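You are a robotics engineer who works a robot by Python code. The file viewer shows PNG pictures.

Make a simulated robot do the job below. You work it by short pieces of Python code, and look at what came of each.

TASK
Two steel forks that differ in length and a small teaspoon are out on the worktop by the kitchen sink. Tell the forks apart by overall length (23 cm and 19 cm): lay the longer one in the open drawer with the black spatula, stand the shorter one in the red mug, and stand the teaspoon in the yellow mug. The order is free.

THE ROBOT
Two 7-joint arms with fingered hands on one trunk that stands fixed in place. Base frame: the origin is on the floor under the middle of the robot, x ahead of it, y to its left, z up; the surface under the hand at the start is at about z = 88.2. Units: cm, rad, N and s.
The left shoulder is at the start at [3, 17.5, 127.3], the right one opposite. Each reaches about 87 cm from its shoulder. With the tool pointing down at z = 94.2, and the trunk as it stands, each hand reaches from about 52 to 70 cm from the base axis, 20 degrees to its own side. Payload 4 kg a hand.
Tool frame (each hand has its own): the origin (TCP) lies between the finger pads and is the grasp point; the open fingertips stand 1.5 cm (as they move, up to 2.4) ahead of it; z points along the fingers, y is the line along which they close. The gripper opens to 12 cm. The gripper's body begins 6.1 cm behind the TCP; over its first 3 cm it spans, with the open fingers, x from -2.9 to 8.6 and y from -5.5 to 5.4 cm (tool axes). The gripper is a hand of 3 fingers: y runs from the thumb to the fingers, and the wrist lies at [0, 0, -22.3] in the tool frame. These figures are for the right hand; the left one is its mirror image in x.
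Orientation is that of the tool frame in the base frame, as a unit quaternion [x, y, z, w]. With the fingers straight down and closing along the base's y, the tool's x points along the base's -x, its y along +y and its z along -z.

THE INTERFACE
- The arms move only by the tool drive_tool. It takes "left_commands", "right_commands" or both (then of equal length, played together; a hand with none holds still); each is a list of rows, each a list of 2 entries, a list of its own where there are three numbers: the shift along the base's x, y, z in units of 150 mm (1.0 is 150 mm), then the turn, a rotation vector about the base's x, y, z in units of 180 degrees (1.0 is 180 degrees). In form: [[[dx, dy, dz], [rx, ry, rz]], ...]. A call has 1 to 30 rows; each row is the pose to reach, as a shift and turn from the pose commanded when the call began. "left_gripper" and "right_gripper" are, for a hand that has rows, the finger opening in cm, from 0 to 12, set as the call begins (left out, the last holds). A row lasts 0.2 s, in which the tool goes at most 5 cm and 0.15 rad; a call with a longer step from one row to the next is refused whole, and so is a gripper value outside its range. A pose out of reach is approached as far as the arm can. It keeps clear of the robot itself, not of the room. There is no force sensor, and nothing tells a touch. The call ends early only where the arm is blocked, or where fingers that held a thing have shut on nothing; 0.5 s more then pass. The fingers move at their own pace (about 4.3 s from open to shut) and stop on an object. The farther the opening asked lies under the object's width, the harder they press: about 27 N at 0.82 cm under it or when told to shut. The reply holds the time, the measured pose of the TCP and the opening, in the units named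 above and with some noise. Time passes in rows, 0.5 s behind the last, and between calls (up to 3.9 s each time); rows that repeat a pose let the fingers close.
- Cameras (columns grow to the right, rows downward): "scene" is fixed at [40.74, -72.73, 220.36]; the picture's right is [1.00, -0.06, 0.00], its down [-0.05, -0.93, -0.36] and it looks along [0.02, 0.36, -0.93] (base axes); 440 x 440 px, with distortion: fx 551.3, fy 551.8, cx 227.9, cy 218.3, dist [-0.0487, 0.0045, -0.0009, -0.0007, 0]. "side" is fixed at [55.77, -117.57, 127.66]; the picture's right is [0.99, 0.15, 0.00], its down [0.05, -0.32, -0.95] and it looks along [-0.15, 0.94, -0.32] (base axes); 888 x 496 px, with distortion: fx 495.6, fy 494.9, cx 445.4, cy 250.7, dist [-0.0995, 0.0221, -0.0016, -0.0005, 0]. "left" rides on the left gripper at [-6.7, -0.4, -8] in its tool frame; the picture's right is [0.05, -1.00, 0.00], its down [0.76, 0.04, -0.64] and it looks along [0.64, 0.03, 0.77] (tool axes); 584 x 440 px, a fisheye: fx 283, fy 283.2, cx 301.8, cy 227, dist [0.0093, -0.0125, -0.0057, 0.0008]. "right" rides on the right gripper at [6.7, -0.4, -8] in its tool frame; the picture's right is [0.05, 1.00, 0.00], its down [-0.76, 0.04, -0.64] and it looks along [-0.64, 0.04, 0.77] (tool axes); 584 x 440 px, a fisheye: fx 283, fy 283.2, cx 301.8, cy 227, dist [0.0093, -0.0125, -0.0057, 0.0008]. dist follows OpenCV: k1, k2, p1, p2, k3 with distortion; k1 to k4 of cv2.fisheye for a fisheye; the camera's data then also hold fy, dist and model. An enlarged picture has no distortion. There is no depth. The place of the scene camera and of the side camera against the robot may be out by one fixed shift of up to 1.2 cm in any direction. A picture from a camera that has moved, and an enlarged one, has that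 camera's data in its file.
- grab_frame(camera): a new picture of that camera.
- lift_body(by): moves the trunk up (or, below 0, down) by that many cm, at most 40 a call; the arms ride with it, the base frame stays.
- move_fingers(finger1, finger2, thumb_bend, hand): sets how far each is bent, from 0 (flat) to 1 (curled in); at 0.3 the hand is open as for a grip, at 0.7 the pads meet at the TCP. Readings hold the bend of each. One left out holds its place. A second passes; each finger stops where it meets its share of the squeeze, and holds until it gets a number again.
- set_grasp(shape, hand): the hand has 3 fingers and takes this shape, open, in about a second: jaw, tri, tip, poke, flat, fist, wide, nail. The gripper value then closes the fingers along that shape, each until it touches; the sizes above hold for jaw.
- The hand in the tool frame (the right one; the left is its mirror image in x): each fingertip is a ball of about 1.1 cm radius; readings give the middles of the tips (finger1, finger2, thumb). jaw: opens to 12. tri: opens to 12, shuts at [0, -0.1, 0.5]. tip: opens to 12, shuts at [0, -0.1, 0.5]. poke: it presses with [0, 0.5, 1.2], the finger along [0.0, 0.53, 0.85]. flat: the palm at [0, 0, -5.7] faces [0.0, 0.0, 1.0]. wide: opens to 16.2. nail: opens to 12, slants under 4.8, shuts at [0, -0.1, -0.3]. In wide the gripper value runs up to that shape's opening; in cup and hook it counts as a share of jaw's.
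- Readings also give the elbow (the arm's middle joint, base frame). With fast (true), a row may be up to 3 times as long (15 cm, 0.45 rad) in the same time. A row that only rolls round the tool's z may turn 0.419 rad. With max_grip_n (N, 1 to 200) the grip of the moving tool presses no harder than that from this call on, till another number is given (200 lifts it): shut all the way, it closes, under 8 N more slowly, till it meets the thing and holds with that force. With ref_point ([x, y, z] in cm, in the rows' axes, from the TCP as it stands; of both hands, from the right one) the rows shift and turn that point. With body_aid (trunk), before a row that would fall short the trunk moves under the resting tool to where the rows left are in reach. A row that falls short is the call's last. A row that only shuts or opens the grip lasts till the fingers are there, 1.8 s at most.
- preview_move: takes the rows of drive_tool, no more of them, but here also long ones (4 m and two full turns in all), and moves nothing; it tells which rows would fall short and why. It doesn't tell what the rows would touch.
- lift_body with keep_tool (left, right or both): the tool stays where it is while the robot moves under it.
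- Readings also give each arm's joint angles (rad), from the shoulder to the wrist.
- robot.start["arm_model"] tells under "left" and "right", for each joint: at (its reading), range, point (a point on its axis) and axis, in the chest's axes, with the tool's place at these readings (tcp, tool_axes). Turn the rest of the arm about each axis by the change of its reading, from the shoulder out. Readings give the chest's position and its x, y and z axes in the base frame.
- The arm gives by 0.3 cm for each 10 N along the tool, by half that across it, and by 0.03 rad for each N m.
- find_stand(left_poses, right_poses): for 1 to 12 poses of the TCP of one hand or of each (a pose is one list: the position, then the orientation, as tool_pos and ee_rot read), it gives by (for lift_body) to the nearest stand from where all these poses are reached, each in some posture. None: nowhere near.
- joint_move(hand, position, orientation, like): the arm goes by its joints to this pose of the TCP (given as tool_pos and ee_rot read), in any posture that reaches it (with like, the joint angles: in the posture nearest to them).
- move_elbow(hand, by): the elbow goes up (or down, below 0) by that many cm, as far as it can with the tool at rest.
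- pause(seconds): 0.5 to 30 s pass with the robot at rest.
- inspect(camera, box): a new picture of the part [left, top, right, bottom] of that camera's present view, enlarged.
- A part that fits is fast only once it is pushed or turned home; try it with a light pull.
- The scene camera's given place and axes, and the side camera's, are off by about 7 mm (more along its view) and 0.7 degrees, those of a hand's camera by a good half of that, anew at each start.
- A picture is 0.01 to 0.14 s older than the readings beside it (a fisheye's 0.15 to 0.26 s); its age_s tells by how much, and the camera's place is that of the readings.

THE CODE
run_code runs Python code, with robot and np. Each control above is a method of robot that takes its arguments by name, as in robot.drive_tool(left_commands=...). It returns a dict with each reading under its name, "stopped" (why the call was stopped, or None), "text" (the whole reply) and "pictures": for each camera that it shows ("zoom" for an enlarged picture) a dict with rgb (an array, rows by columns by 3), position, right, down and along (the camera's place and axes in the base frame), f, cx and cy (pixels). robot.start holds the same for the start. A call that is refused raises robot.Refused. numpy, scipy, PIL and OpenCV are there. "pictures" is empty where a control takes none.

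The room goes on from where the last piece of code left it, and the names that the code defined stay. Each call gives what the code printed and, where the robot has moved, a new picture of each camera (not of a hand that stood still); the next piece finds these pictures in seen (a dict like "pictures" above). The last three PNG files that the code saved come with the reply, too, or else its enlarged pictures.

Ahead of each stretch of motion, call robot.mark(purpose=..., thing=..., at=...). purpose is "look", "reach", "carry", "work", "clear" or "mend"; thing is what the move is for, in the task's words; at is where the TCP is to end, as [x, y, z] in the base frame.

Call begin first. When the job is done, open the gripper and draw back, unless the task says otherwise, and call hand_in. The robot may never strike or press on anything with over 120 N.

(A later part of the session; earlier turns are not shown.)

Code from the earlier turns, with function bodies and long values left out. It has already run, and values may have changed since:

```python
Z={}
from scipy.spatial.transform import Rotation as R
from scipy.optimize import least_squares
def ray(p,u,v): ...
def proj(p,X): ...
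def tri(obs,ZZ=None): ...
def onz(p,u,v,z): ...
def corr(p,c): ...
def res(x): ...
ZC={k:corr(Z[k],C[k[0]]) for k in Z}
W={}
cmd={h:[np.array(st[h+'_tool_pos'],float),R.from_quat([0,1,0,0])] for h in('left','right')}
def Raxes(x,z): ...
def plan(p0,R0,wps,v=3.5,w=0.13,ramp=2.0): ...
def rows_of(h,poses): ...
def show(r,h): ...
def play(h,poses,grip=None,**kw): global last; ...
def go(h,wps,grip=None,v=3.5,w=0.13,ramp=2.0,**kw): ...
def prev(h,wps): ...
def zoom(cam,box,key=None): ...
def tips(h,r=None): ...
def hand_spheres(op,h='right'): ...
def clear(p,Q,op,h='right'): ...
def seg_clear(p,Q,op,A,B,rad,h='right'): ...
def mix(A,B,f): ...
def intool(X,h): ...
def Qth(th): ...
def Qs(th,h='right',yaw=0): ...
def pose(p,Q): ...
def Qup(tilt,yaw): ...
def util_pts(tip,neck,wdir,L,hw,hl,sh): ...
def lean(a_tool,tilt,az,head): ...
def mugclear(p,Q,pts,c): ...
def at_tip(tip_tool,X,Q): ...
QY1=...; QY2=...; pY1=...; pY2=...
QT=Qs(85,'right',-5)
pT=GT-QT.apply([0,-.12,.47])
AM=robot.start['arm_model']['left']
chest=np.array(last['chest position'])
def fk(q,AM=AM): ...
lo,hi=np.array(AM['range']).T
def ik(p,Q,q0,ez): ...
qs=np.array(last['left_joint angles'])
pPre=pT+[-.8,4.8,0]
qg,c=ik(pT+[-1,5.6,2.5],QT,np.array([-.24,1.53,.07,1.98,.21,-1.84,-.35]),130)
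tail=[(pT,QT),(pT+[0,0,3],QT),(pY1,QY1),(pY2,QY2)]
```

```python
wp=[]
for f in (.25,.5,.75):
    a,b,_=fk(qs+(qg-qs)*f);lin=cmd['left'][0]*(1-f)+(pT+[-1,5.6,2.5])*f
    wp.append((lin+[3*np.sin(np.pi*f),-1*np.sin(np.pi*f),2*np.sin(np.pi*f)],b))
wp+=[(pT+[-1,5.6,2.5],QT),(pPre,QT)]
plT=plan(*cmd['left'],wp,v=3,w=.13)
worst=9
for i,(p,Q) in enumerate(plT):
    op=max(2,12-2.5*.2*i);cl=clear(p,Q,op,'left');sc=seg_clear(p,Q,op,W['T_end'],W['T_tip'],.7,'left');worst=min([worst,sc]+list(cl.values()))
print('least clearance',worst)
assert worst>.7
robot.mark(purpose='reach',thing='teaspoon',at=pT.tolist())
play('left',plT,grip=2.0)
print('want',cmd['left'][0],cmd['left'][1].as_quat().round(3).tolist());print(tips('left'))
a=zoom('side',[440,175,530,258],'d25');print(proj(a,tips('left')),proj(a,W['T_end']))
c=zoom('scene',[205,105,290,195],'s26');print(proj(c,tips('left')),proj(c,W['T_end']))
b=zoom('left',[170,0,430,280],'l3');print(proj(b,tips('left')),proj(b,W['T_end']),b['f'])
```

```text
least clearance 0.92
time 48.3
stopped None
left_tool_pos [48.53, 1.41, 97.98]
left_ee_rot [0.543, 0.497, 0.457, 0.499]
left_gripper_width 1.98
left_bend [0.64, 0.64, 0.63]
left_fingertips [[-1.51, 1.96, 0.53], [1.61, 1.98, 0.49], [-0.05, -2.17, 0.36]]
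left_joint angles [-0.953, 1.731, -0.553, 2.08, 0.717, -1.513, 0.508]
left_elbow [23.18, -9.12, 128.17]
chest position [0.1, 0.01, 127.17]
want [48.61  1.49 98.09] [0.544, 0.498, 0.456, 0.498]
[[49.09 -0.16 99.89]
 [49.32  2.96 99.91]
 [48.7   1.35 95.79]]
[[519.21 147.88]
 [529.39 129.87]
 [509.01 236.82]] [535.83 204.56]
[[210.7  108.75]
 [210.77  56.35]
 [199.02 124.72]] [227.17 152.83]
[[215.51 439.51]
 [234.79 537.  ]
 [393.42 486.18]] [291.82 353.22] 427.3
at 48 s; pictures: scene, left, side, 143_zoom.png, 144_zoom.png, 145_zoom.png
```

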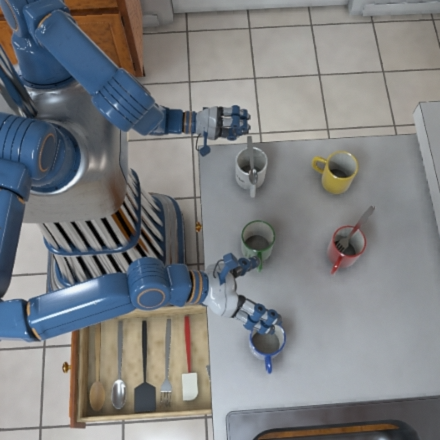

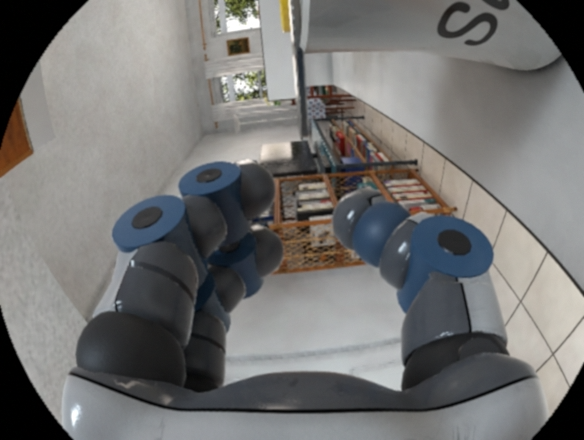

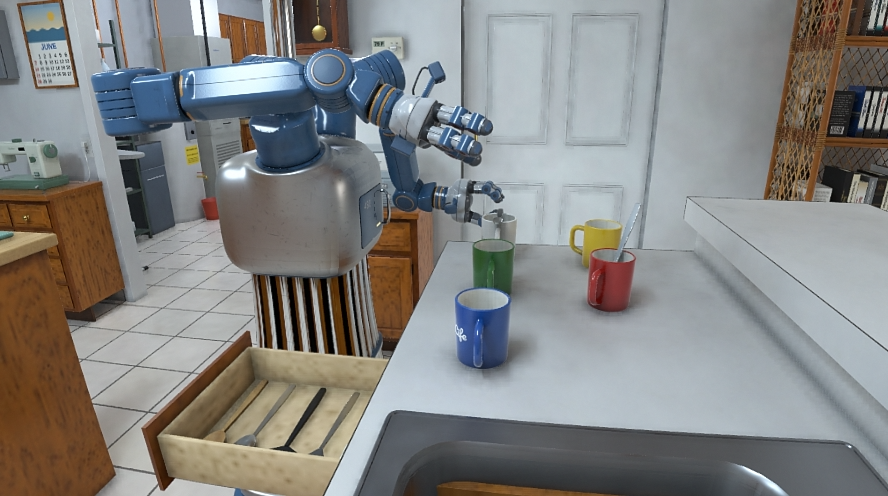

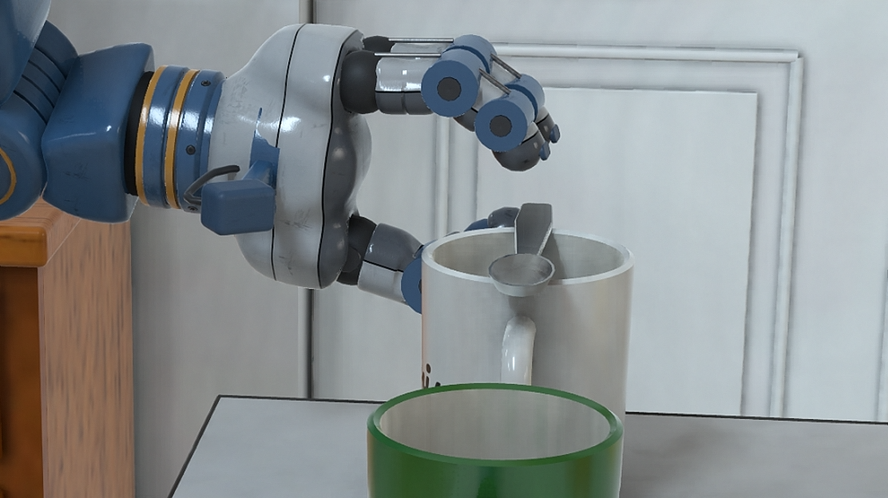

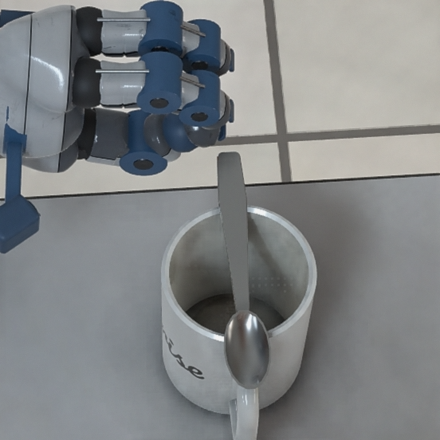

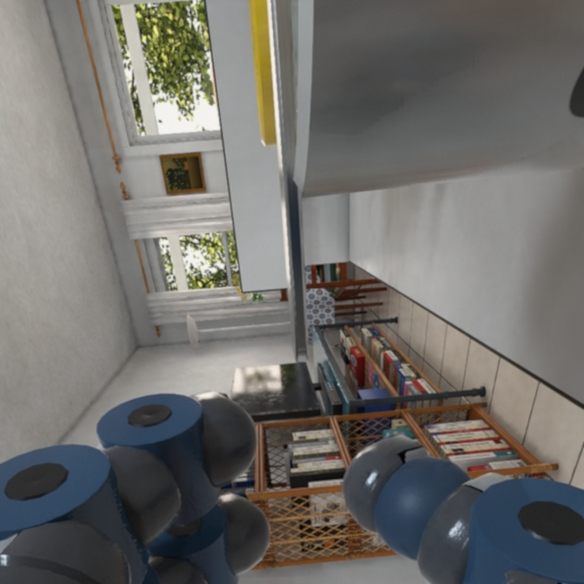

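```python
o,d=ray(ZC['l3'],305.5,362);print('end corner',o+d*(49.38-o[0])/d[0])
for uv in[(315,196),(400,186),(520,171)]:
    o,d=ray(ZC['l3'],*uv);e=d[:2]/np.linalg.norm(d[:2]);nrm=np.array([-e[1],e[0]])
    cx=49.9;cy=(o[:2]@nrm-4.02-cx*nrm[0])/nrm[1];print('wall y',cy+4.02,e)
print(tri(dict(s26=(228.5,153),d25=(537,204)),ZC))
print([onz(ZC['s25'],*p,98.05)[:2] for p in[(188,85),(214,84),(189,150),(223,148)]])
print([onz(ZC['s25'],*p,97.8)[:2] for p in[(120,232),(307,225),(226,148),(188,149)]])
print([onz(ZC['d25'],*p,98.05)[:2] for p in[(523,204),(551,204),(515,224),(552,226)]])
print('thumb knuckle cap',onz(ZC['s26'],143,165,93.85),'finger distal cap',tri(dict(s26=(199,116),d25=(500.5,126)),ZC),'finger knuckle cap',tri(dict(s26=(158,103),d25=(448,89)),ZC))
print('nails',tri(dict(s26=(231,111),d25=(546,151)),ZC),tri(dict(s26=(232,61),d25=(557,133)),ZC))
b=zoom('left',[255,20,365,200],'l4')
```

```text
end corner [49.38 -1.64 97.72]
wall y -4.5483744972392515 [1. 0.]
wall y -4.600931817746247 [ 1. -0.]
wall y -4.689127706253775 [ 1.   -0.01]
(array([49.95, -1.75, 98.01]), array([0.01, 0.01]))
[array([49.39, -1.77]), array([50.52, -1.79]), array([49.19, -4.95]), array([50.66, -4.95])]
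[array([45.97, -8.58]), array([53.96, -8.75]), array([50.81, -4.82]), array([49.17, -4.77])]
[array([49.4 , -1.96]), array([50.49, -1.82]), array([49.26, -5.08]), array([50.69, -5.19])]
thumb knuckle cap [45.65  0.19 93.85] finger distal cap (array([ 48.38,  -1.21, 101.01]), array([0., 0.])) finger knuckle cap (array([ 46.26,  -1.17, 102.43]), array([0., 0.]))
nails (array([50.15, -0.32, 99.83]), array([0.02, 0.02])) (array([50.44,  2.62, 99.89]), array([0.03, 0.03]))
at 48 s; pictures: 147_zoom.png
```

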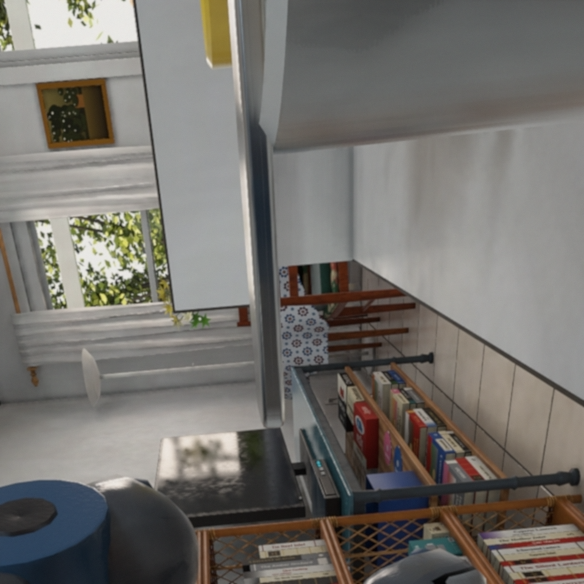

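```python
cmd['left'][0]=np.array([48.55,1.43,98.0])
QT=Qs(85,'right',-3);pT=np.array([49.46,-3.2,98.02])
go('left',[(pT+[-.1,2.2,0],QT),(pT,QT)],v=1.0,ramp=1.5)
print(tips('left'))
a=zoom('side',[440,175,530,258],'d26');print(proj(a,tips('left')),proj(a,W['T_end']))
c=zoom('scene',[215,115,290,190],'s27');print(proj(c,tips('left')),proj(c,W['T_end']))
b=zoom('left',[200,120,410,310],'l5');print(proj(b,tips('left')),proj(b,W['T_end']),b['f'])
```

```text
time 50.1
stopped None
left_tool_pos [49.48, -3.07, 98.14]
left_ee_rot [0.535, 0.508, 0.465, 0.49]
left_gripper_width 1.98
left_bend [0.64, 0.64, 0.63]
left_fingertips [[-1.51, 1.96, 0.53], [1.61, 1.98, 0.49], [-0.05, -2.17, 0.36]]
left_joint angles [-0.997, 1.695, -0.487, 1.972, 0.81, -1.412, 0.361]
left_elbow [22.29, -9.87, 129.61]
chest position [0.1, 0.02, 127.17]
[[ 50.1   -4.61 100.05]
 [ 50.23  -1.5  100.07]
 [ 49.64  -3.13  95.95]]
[[539.01 171.5 ]
 [546.24 152.16]
 [526.15 263.21]] [535.83 204.56]
[[211.39 159.73]
 [208.6   95.38]
 [194.67 176.83]] [199.41 124.74]
[[141.38 246.31]
 [173.69 404.09]
 [432.76 322.78]] [299.59 396.01] 713.0
at 50 s; pictures: scene, left, side, 149_zoom.png, 150_zoom.png, 151_zoom.png
```

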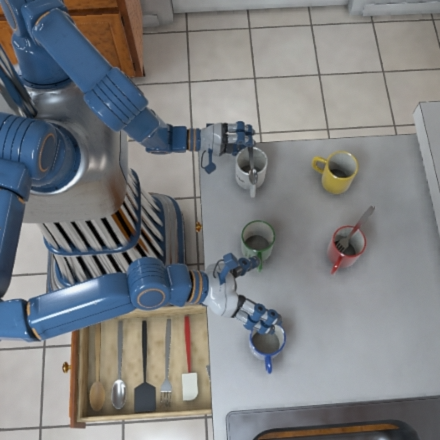

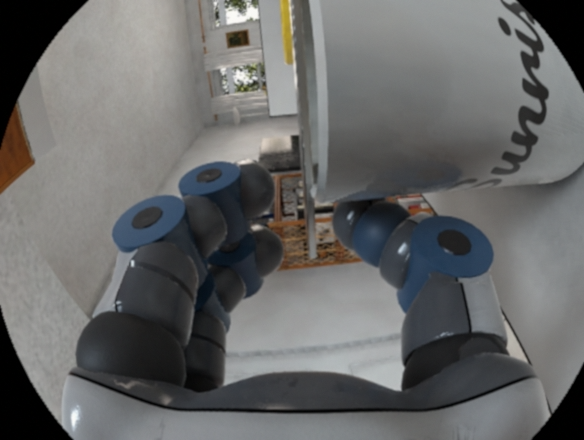

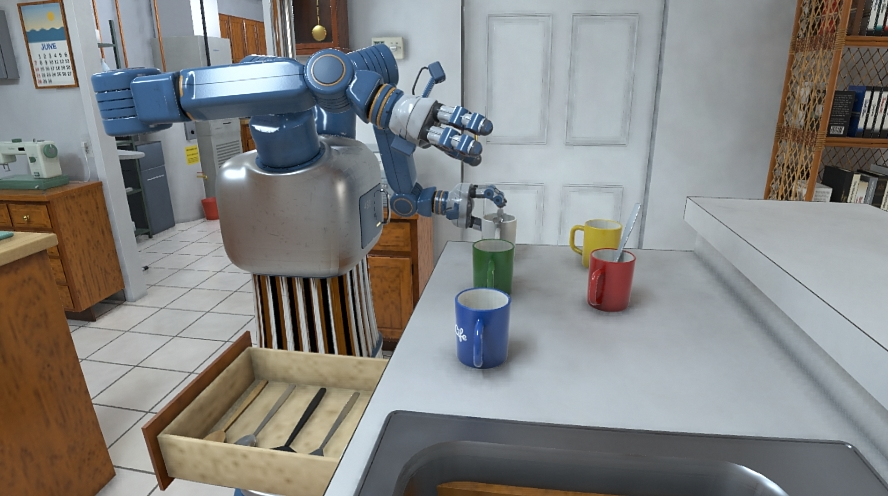

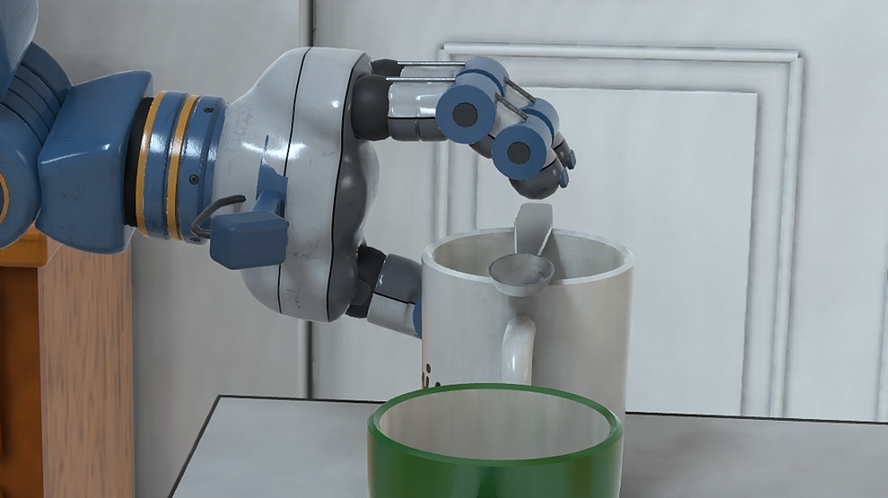

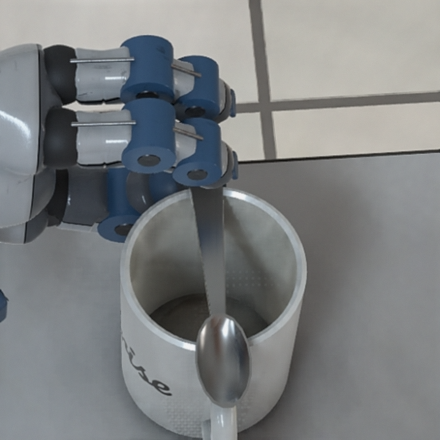

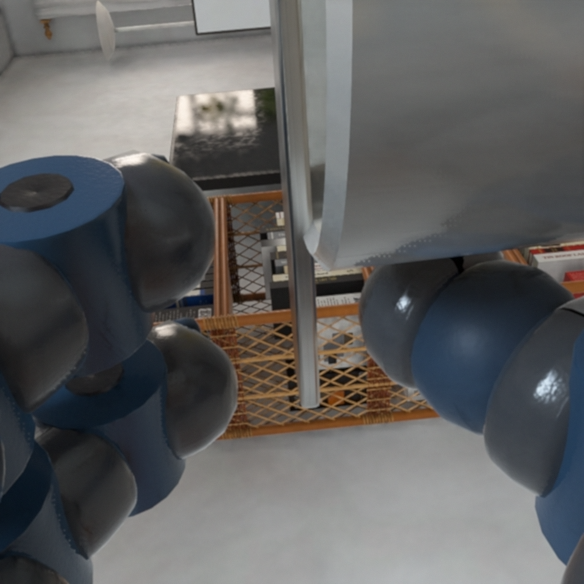

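```python
pz=Z['l5']
def tray(u,v):
    d=np.array([.64,.03,.77])+np.array([.05,-1,0])*(u-pz['cx'])/pz['f']+np.array([.76,.04,-.64])*(v-pz['cy'])/pz['f'];return np.array([-6.7,-.4,-8]),d
def atz(u,v,z):
    o,d=tray(u,v);return o+d*(z-o[2])/d[2]
print('f1',atz(136,231.5,.53),'f2',atz(170,390.5,.49),'thumb',atz(432,316,.36),'end corner',atz(310,409,-.1))
o,d=tray(400,264);e=d[[0,2]]/np.linalg.norm(d[[0,2]]);nr=np.array([-e[1],e[0]]);cz=.75;cx=(o[[0,2]]@nr+4.02-cz*nr[1])/nr[0];print('mug centre x_t',cx,'wall',cx+4.02)
print('nails',tri(dict(s27=(235,165),d26=(565,178)),ZC),tri(dict(s27=(233,103),d26=(572,159)),ZC))
```

```text
f1 [-1.45  1.88  0.53] f2 [1.62 1.87 0.49] thumb [ 0.13 -2.34  0.36] end corner [ 1.56 -0.45 -0.1 ]
mug centre x_t -5.471510942907695 wall -1.4515109429076958
nails (array([51.11, -4.84, 99.88]), array([0.01, 0.01])) (array([51.26, -1.85, 99.91]), array([0., 0.]))
at 50 s; pictures: none, as the robot has not moved
```

```python
pT2=pT+[0,-.28,-.08]
play('left',[(pT2,QT),(pT2,QT)],grip=0,max_grip_n=7.5)
print(tips('left'))
a=zoom('side',[440,175,530,258],'d27')
c=zoom('scene',[215,115,290,190],'s28')
b=zoom('left',[200,120,410,310],'l6')
```

```text
time 51.0
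stopped None
left_tool_pos [49.55, -3.36, 98.06]
left_ee_rot [0.535, 0.508, 0.465, 0.49]
left_gripper_width 0.12
left_bend [0.63, 0.63, 0.69]
left_fingertips [[-1.53, 1.24, 0.87], [1.58, 1.17, 0.9], [0.06, -1.43, 0.44]]
left_joint angles [-0.998, 1.696, -0.482, 1.965, 0.815, -1.408, 0.354]
left_elbow [22.29, -9.87, 129.61]
chest position [0.1, 0.03, 127.17]
[[50.44 -4.94 99.22]
 [50.63 -1.83 99.15]
 [49.87 -3.32 96.6 ]]
at 51 s; pictures: scene, left, side, 154_zoom.png, 155_zoom.png, 156_zoom.png
```

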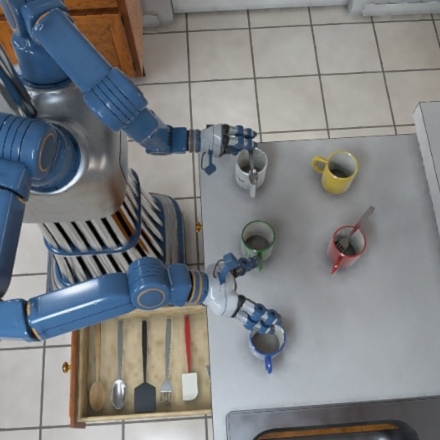

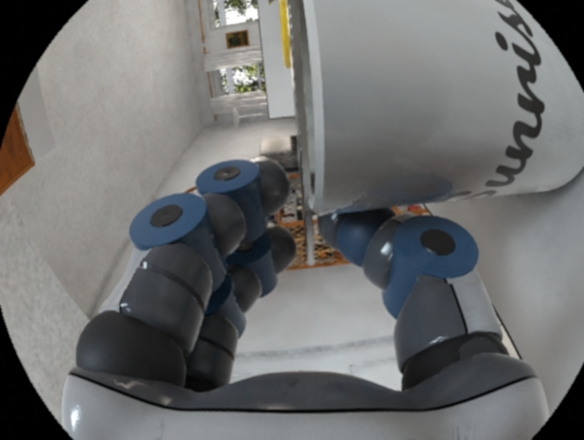

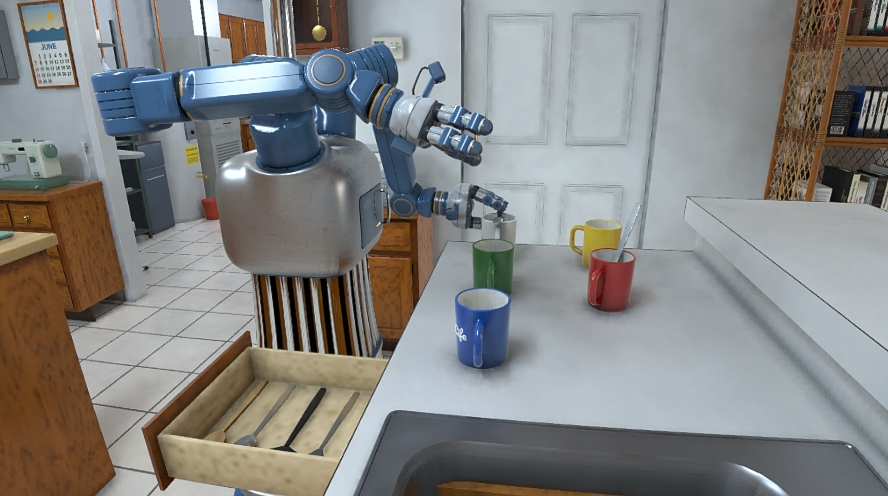

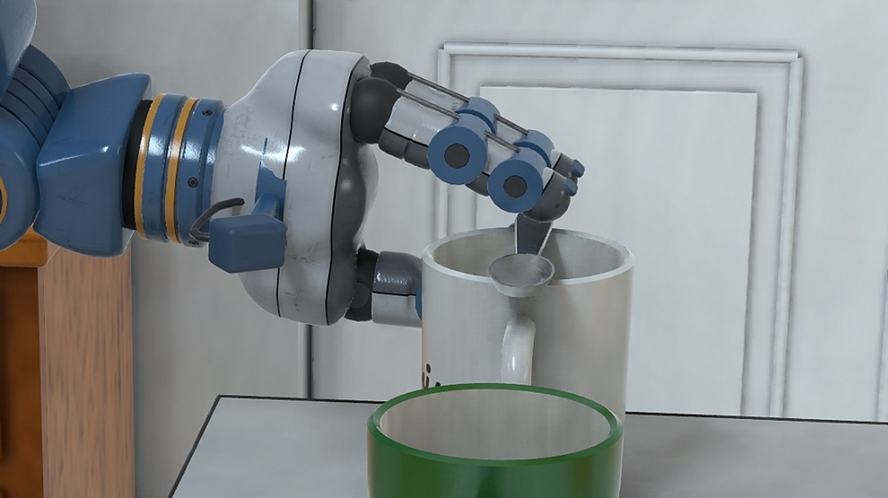

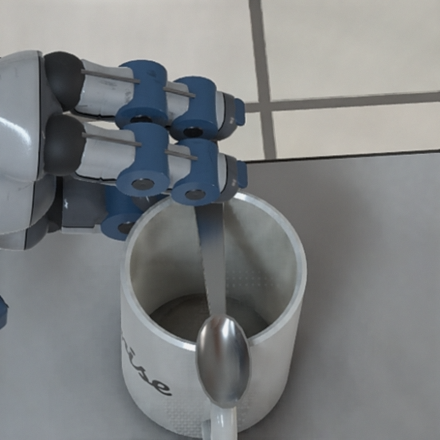

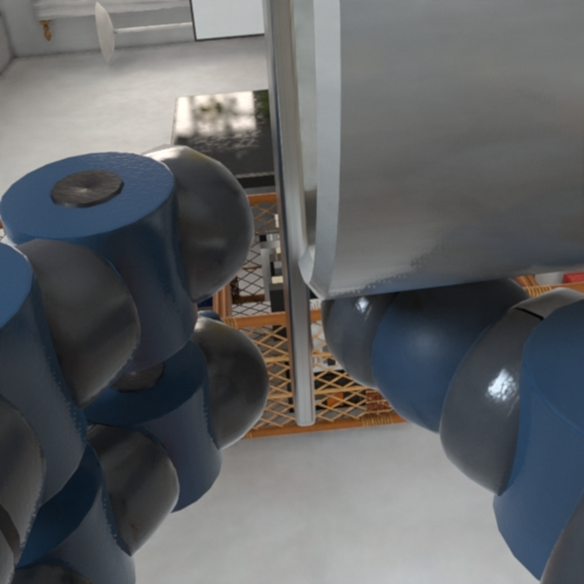

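```python
r=robot.grab_frame(camera='left');print(r['text'])
a=zoom('side',[440,175,530,258],'d28')
c=zoom('scene',[215,115,290,190],'s29')
b=zoom('left',[200,120,410,310],'l7')
```

```text
taken
at 51 s; pictures: 159_zoom.png, 160_zoom.png, 161_zoom.png
```

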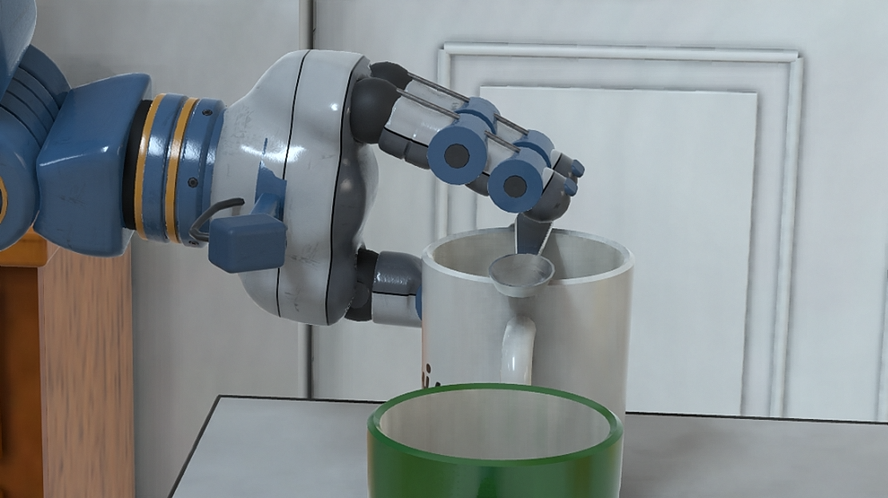

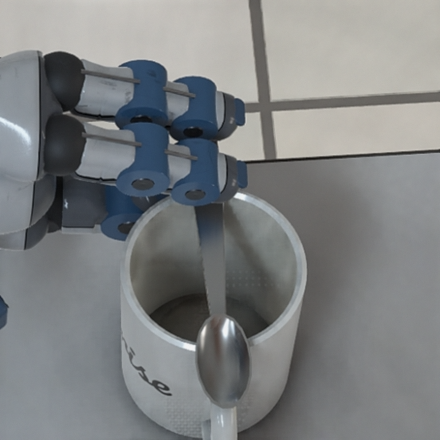

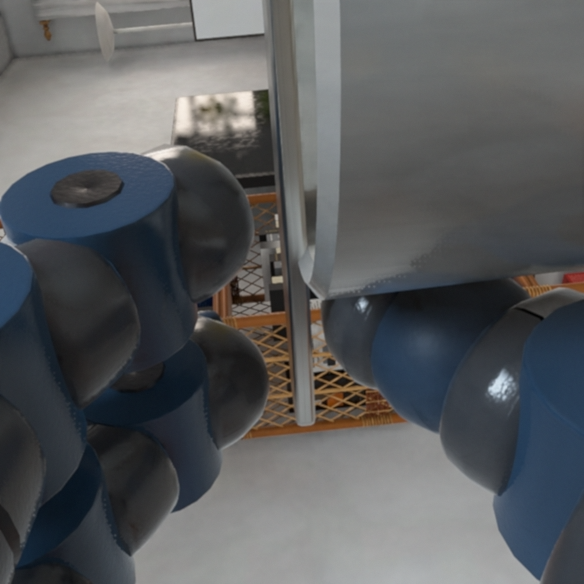

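```python
play('left',[(pT2,QT)])
print(tips('left'))
a=zoom('side',[440,175,530,258],'d29')
c=zoom('scene',[215,115,290,190],'s30')
b=zoom('left',[200,120,410,310],'l8')
```

```text
time 51.6
stopped None
left_tool_pos [49.51, -3.47, 97.97]
left_ee_rot [0.534, 0.508, 0.465, 0.49]
left_gripper_width 0.0
left_bend [0.64, 0.65, 0.7]
left_fingertips [[-1.42, 1.01, 0.76], [1.52, 0.93, 0.82], [-0.02, -1.21, 0.33]]
left_joint angles [-0.998, 1.695, -0.483, 1.965, 0.815, -1.408, 0.354]
left_elbow [22.29, -9.87, 129.61]
chest position [0.1, 0.03, 127.17]
[[50.28 -4.93 98.91]
 [50.48 -2.   98.82]
 [49.73 -3.5  96.74]]
at 52 s; pictures: scene, side, 163_zoom.png, 164_zoom.png, 165_zoom.png
```

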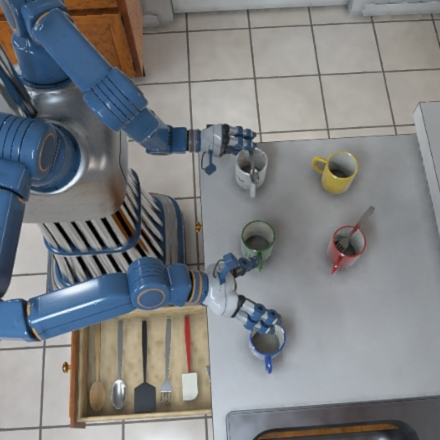

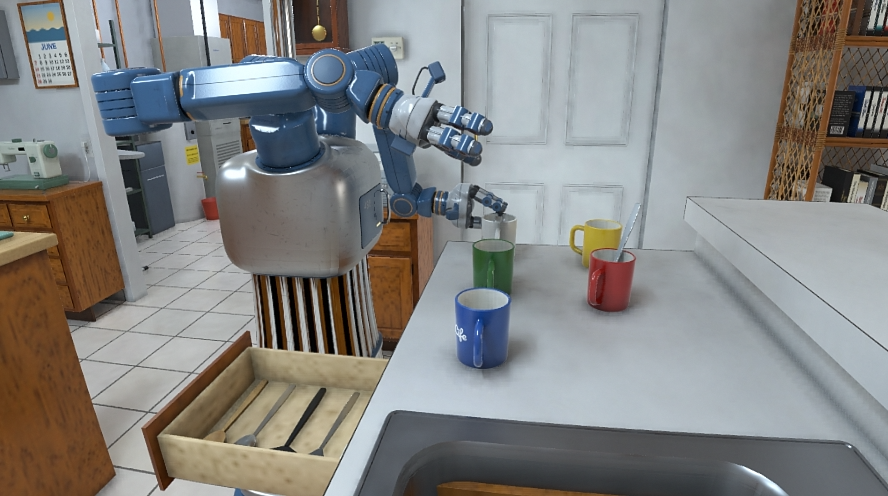

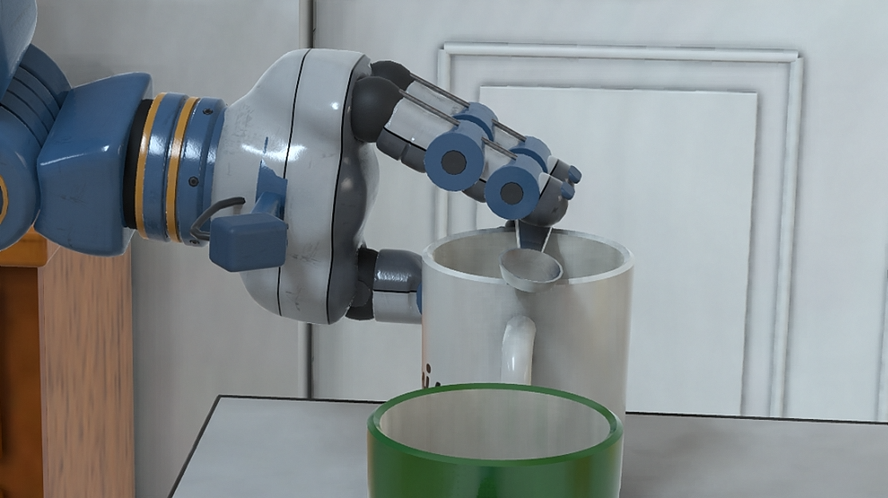

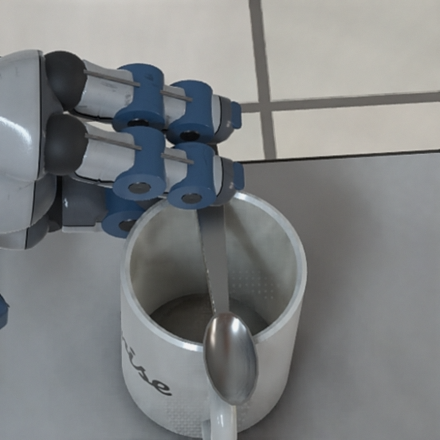

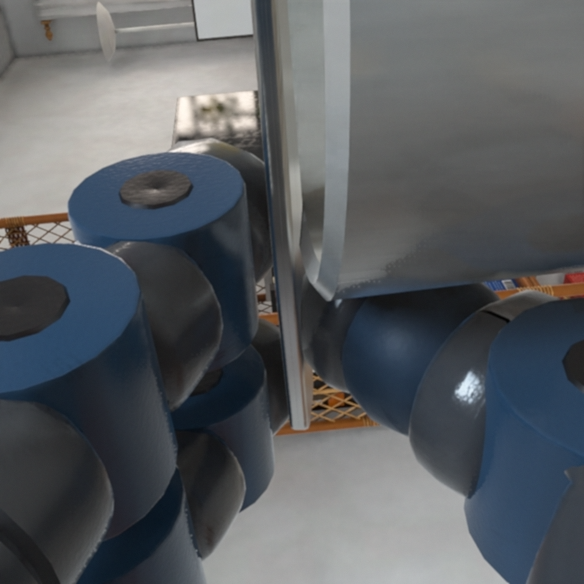

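```python
robot.mark(purpose='carry',thing='teaspoon',at=pY2.tolist())
go('left',[(pT2+[0,.4,1.0],QT),(pT2+[0,.8,3.0],QT)],v=1.0,ramp=1.5,max_grip_n=9)
a=zoom('side',[440,170,530,253],'d30')
c=zoom('scene',[215,112,290,187],'s31')
b=zoom('left',[200,120,410,310],'l9')
```

```text
time 52.9
stopped None
left_tool_pos [49.52, -2.56, 101.07]
left_ee_rot [0.536, 0.507, 0.465, 0.49]
left_gripper_width 0.0
left_bend [0.65, 0.64, 0.7]
left_fingertips [[-1.51, 0.89, 0.68], [1.52, 0.93, 0.82], [-0.02, -1.21, 0.33]]
left_joint angles [-1.03, 1.618, -0.518, 2.059, 0.784, -1.395, 0.384]
left_elbow [21.7, -10.1, 132.38]
chest position [0.1, 0.02, 127.15]
at 53 s; pictures: scene, left, side, 168_zoom.png, 169_zoom.png, 170_zoom.png
```

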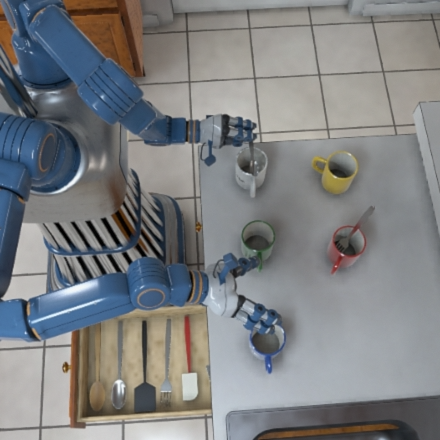

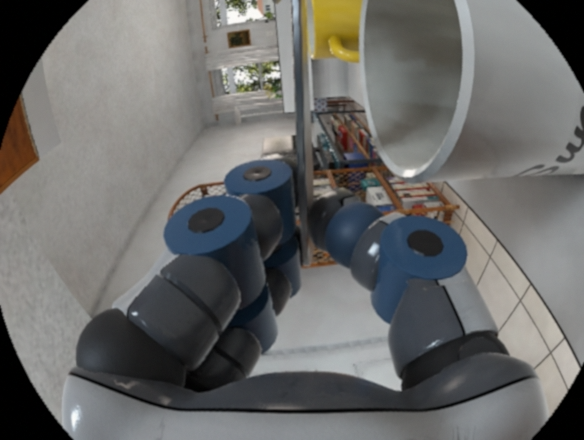

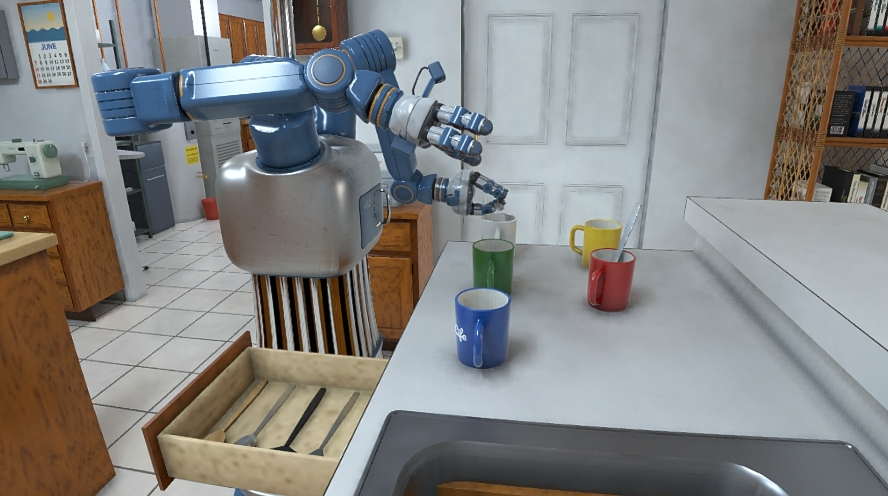

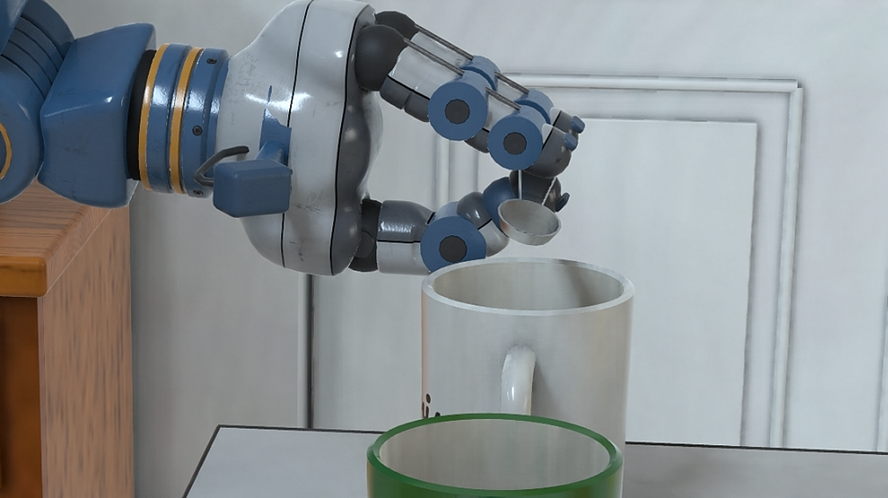

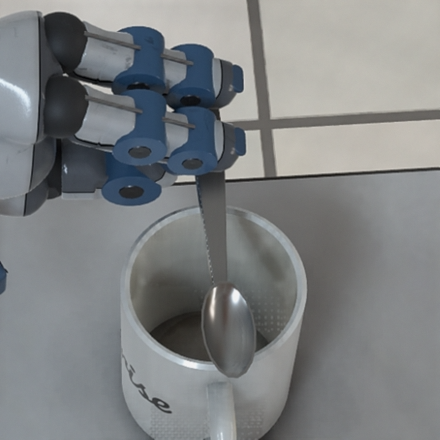

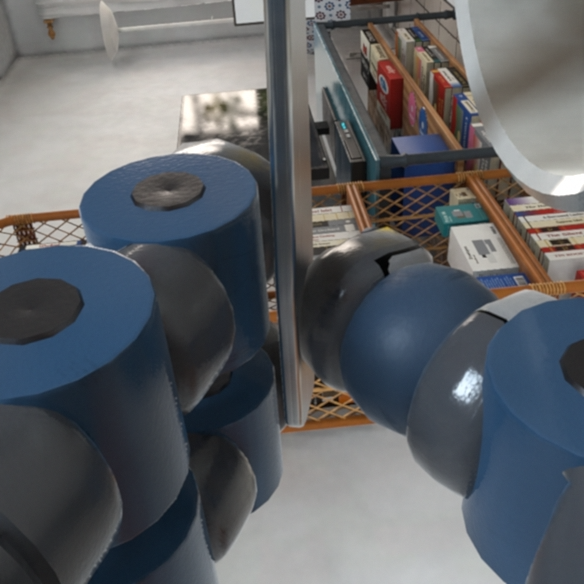

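```python
Xt,e=tri(dict(s31=(234,377),d30=(528,235)),ZC);Xn,e2=tri(dict(s31=(221,282),d30=(528,199)),ZC)
tipT=intool(Xt,'left');print(Xt,e,tipT,intool(Xn,'left'),e2)
tipT0=tipT+[0,-.45,-.1]
wT=np.array([0,-.2,.98])
ptsT,aT=util_pts(tipT0,np.array([0,-.15,.5]),wT,14,0,0,([0,.7,2.2,3.7,4.4,11,14],[.5,1.1,1.3,1.0,.3,.75,.55]))
cY=W['yel'][:2];az=15;eA=np.array([np.cos(np.radians(az)),np.sin(np.radians(az)),0])
QY1=lean(aT,16,az,-5);QY2=lean(aT,24,az,-5)
pY1=at_tip(tipT0,np.r_[cY,99.8]+.4*eA,QY1);pY2=at_tip(tipT0,np.r_[cY,89.45]-2.0*eA,QY2)
cmd['left'][0]=np.array([49.51,-2.59,101.04])
wY=[([50.2,-2.4,104],mix(QT,QY1,.04)),([58,-4.5,110],mix(QT,QY1,.35)),(pY1+[-3,1.0,.7],mix(QT,QY1,.87)),(pY1,QY1)]
pl1=plan(*cmd['left'],wY,v=2.8,w=.11);pl2=plan(pY1,QY1,[(pY2,QY2)],v=1.5,w=.08)
for p,Q in pl1+pl2: print(p,p+Q.apply(tipT),clear(p,Q,0,'left'),mugclear(p,Q,ptsT,cY)[0],'wrist',p+Q.apply([0,0,-22.3]),'cam',p+Q.apply([-8,0,-10]))
print('open',clear(pY2,QY2,3.5,'left'))
print(robot.preview_move(left_commands=rows_of('left',pl1+pl2))['text'])
```

```text
[ 50.2  -14.65 101.31] [0. 0.] [-12.04   0.35   1.28] [-7.8   0.57  0.82] [0.01 0.01]
[ 49.64  -2.51 101.91] [ 50.28 -14.6  101.96] {'white': 1.08} None wrist [ 27.46  -1.3  103.89] cam [ 39.25  -9.95 102.67]
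[ 50.06  -2.41 103.62] [ 50.6  -14.5  103.27] {'white': 2.11} None wrist [ 27.89  -1.09 105.69] cam [ 39.61  -9.79 104.16]
[ 51.15  -2.53 105.55] [ 51.42 -14.54 104.04] {} None wrist [ 29.03  -0.95 107.87] cam [ 40.55  -9.71 105.44]
[ 52.79  -2.94 107.19] [ 52.78 -14.74 104.47] {} None wrist [ 30.72  -1.1  109.82] cam [ 42.02  -9.83 106.44]
[ 54.76  -3.52 108.57] [ 54.46 -14.98 104.67] {} None wrist [ 32.75  -1.45 111.51] cam [ 43.83 -10.05 107.19]
[ 56.8   -4.14 109.58] [ 56.22 -15.14 104.55] {} None wrist [ 34.86  -1.89 112.88] cam [ 45.72 -10.25 107.63]
[ 58.7   -4.71 110.19] [ 57.84 -15.12 104.07] {} None wrist [ 36.83  -2.3  113.85] cam [ 47.47 -10.33 107.71]
[ 60.63  -5.3  110.68] [ 59.5  -15.02 103.54] {} None wrist [ 38.84  -2.78 114.71] cam [ 49.26 -10.39 107.71]
[ 62.63  -5.95 111.11] [ 61.24 -14.87 103.04] {} None wrist [ 40.93  -3.35 115.53] cam [ 51.13 -10.45 107.73]
[ 64.67  -6.62 111.49] [ 63.04 -14.64 102.57] {} None wrist [ 43.05  -4.   116.3 ] cam [ 53.05 -10.5  107.75]
[ 66.71  -7.31 111.8 ] [ 64.85 -14.35 102.13] {} None wrist [ 45.18  -4.7  117.  ] cam [ 54.99 -10.52 107.77]
[ 68.71  -7.99 112.04] [ 66.64 -13.97 101.71] {} None wrist [ 47.27  -5.43 117.62] cam [ 56.9  -10.51 107.78]
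[ 70.64  -8.65 112.2 ] [ 68.38 -13.5  101.33] {} None wrist [ 49.29  -6.18 118.15] cam [ 58.75 -10.45 107.79]
[ 72.45  -9.26 112.26] [ 70.03 -12.93 100.97] {} None wrist [ 51.19  -6.92 118.58] cam [ 60.5  -10.34 107.77]
[ 74.11  -9.81 112.05] [ 71.56 -12.27 100.47] {} None wrist [ 52.95  -7.64 118.73] cam [ 62.13 -10.16 107.56]
[ 75.16 -10.16 111.73] [ 72.53 -11.79 100.02] {} None wrist [ 54.05  -8.12 118.63] cam [ 63.15 -10.02 107.28]
[ 75.67 -10.33 111.56] [ 73.   -11.54  99.81] {} None wrist [ 54.59  -8.37 118.56] cam [ 63.65  -9.95 107.14]
[ 75.63 -10.34 111.11] [ 72.91 -11.57  99.37] {} None wrist [ 54.59  -8.38 118.23] cam [ 63.6   -9.97 106.75]
[ 75.57 -10.36 110.2 ] [ 72.71 -11.62  98.5 ] {} None wrist [ 54.61  -8.41 117.56] cam [ 63.48 -10.01 105.98]
[ 75.48 -10.38 108.84] [ 72.42 -11.69  97.2 ] {} 2.41 wrist [ 54.64  -8.44 116.55] cam [ 63.32 -10.08 104.83]
[ 75.38 -10.41 107.49] [ 72.13 -11.77  95.9 ] {} 2.13 wrist [ 54.67  -8.48 115.54] cam [ 63.16 -10.14 103.68]
[ 75.29 -10.44 106.13] [ 71.84 -11.85  94.61] {} 2.07 wrist [ 54.72  -8.51 114.52] cam [ 63.   -10.21 102.53]
[ 75.19 -10.46 104.77] [ 71.55 -11.93  93.32] {} 1.79 wrist [ 54.76  -8.54 113.51] cam [ 62.84 -10.27 101.38]
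[ 75.09 -10.49 103.42] [ 71.26 -12.    92.03] {} 1.52 wrist [ 54.82  -8.57 112.49] cam [ 62.69 -10.33 100.24]
[ 75.   -10.52 102.06] [ 70.98 -12.08  90.74] {'yel': 1.97} 1.24 wrist [ 54.87  -8.6  111.47] cam [ 62.54 -10.39  99.09]
[ 74.94 -10.53 101.15] [ 70.79 -12.13  89.89] {'yel': 1.11} 1.05 wrist [ 54.92  -8.61 110.79] cam [ 62.45 -10.43  98.33]
[ 74.9  -10.54 100.7 ] [ 70.69 -12.16  89.46] {'yel': 0.68, 'yel_h': 2.97} 0.96 wrist [ 54.94  -8.62 110.45] cam [ 62.4  -10.45  97.94]
open {'yel': 0.57, 'yel_h': 2.97}
every row is in reach
left fingertips at the last pose, as now bent (base frame): [[74.8, -11.7, 99.2], [76.2, -11.4, 101.8], [75.2, -9.4, 100.4]]
at 53 s; pictures: scene, side
```

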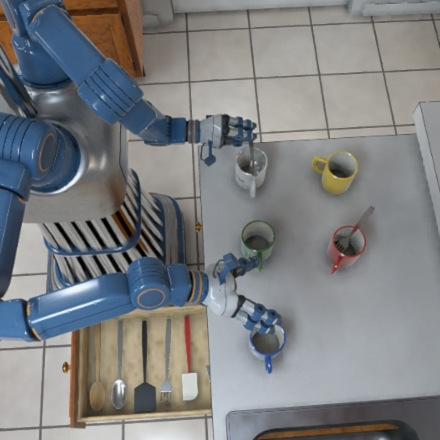

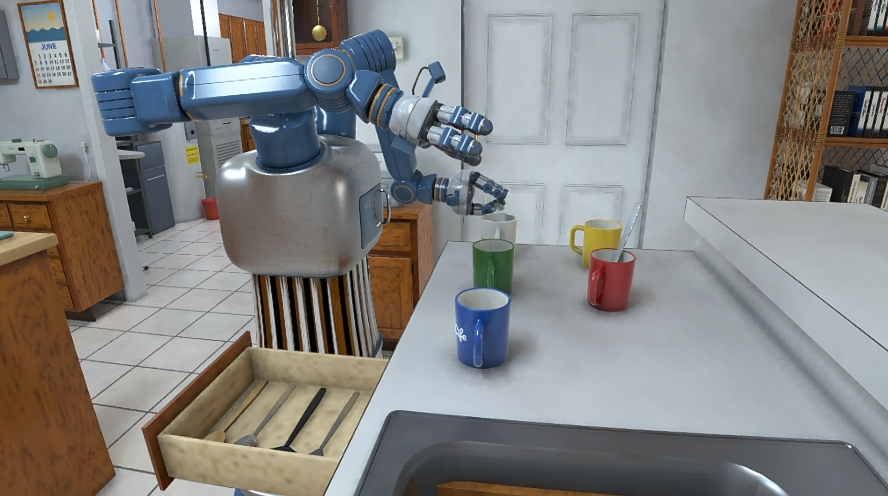

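```python
robot.mark(purpose='carry',thing='teaspoon',at=pY2.tolist())
play('left',pl1)
p,Q=cmd['left'];print('want',p)
a=zoom('side',[520,130,680,290],'d31');print(proj(a,p+Q.apply(tipT)),proj(a,tips('left')))
c=zoom('scene',[295,115,390,210],'s32');print(proj(c,p+Q.apply(tipT)))
```

```text
time 56.9
stopped None
left_tool_pos [75.63, -10.36, 111.62]
left_ee_rot [0.811, -0.002, 0.582, 0.056]
left_gripper_width 0.0
left_bend [0.64, 0.64, 0.7]
left_fingertips [[-1.45, 0.79, 0.71], [1.52, 0.93, 0.82], [-0.02, -1.21, 0.33]]
left_joint angles [-0.901, 1.695, -1.192, 1.098, 0.239, -0.183, -0.646]
left_elbow [26.09, -6.71, 130.18]
chest position [0.1, 0.02, 127.19]
want [ 75.67 -10.33 111.56]
[459.52 269.66] [[517.62 122.02]
 [538.88  80.38]
 [517.7   97.8 ]]
[235.09 220.14]
at 57 s; pictures: scene, left, side, 175_zoom.png, 176_zoom.png
```

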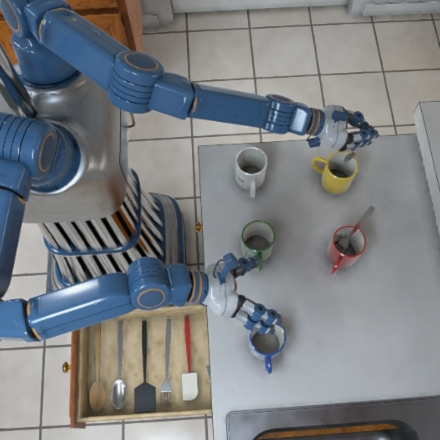

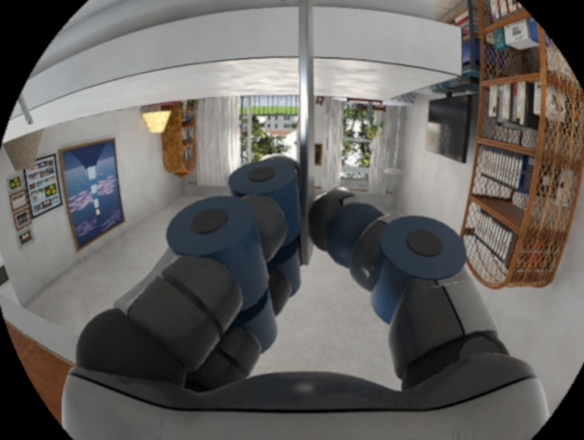

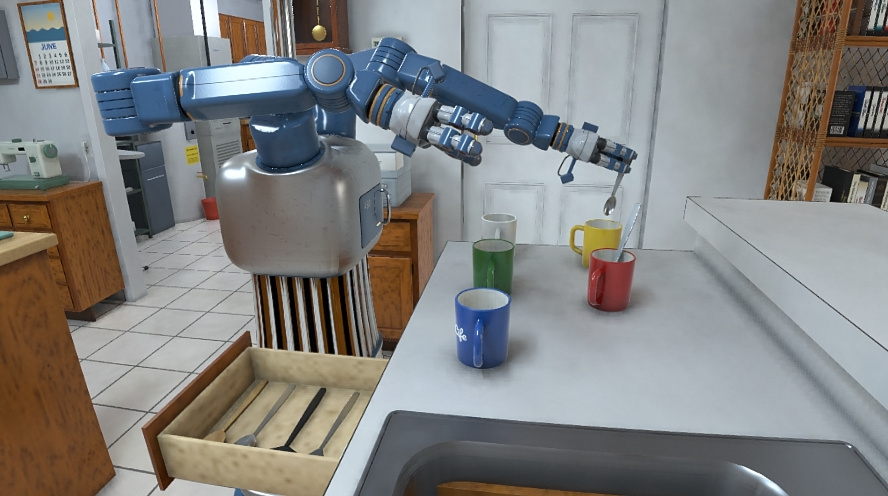

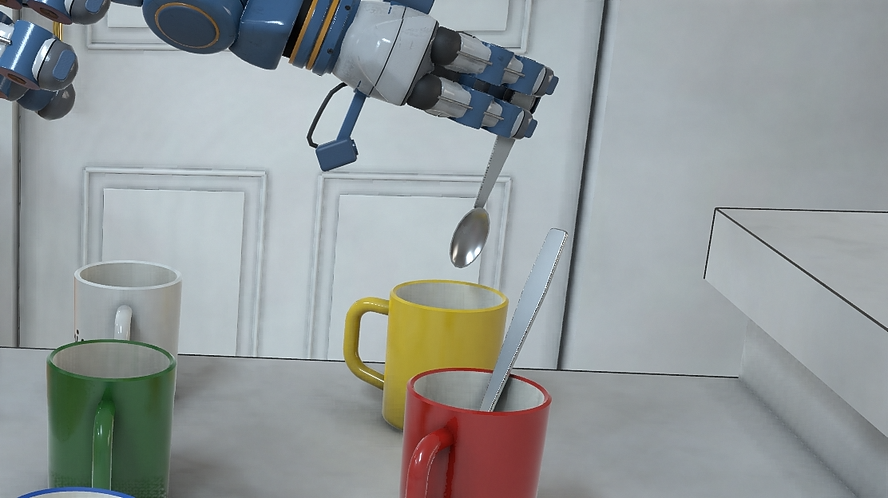

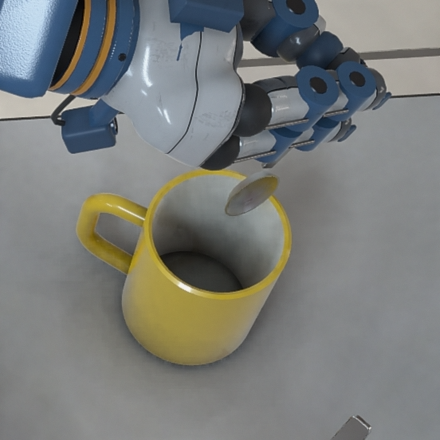

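```python
print(tri(dict(d31=(459,267),s32=(230,214)),ZC))
pY3=pY2+[0,-.1,.05]
go('left',[(pY3,QY2)],v=1.5,w=.08)
a=zoom('side',[545,185,655,295],'d32')
c=zoom('scene',[295,115,390,210],'s33')
b=zoom('left',[200,120,410,310],'l10')
```

```text
(array([ 72.89, -11.2 ,  99.89]), array([0.12, 0.12]))
time 59.5
stopped None
left_tool_pos [74.87, -10.7, 100.76]
left_ee_rot [0.847, 0.019, 0.528, 0.061]
left_gripper_width 0.0
left_bend [0.64, 0.64, 0.7]
left_fingertips [[-1.51, 0.92, 0.73], [1.59, 1.03, 0.78], [-0.02, -1.21, 0.33]]
left_joint angles [-0.796, 1.85, -1.169, 0.922, 0.297, -0.098, -0.604]
left_elbow [27.23, -5.24, 124.36]
chest position [0.11, 0.01, 127.19]
at 60 s; pictures: scene, left, side, 179_zoom.png, 180_zoom.png, 181_zoom.png
```

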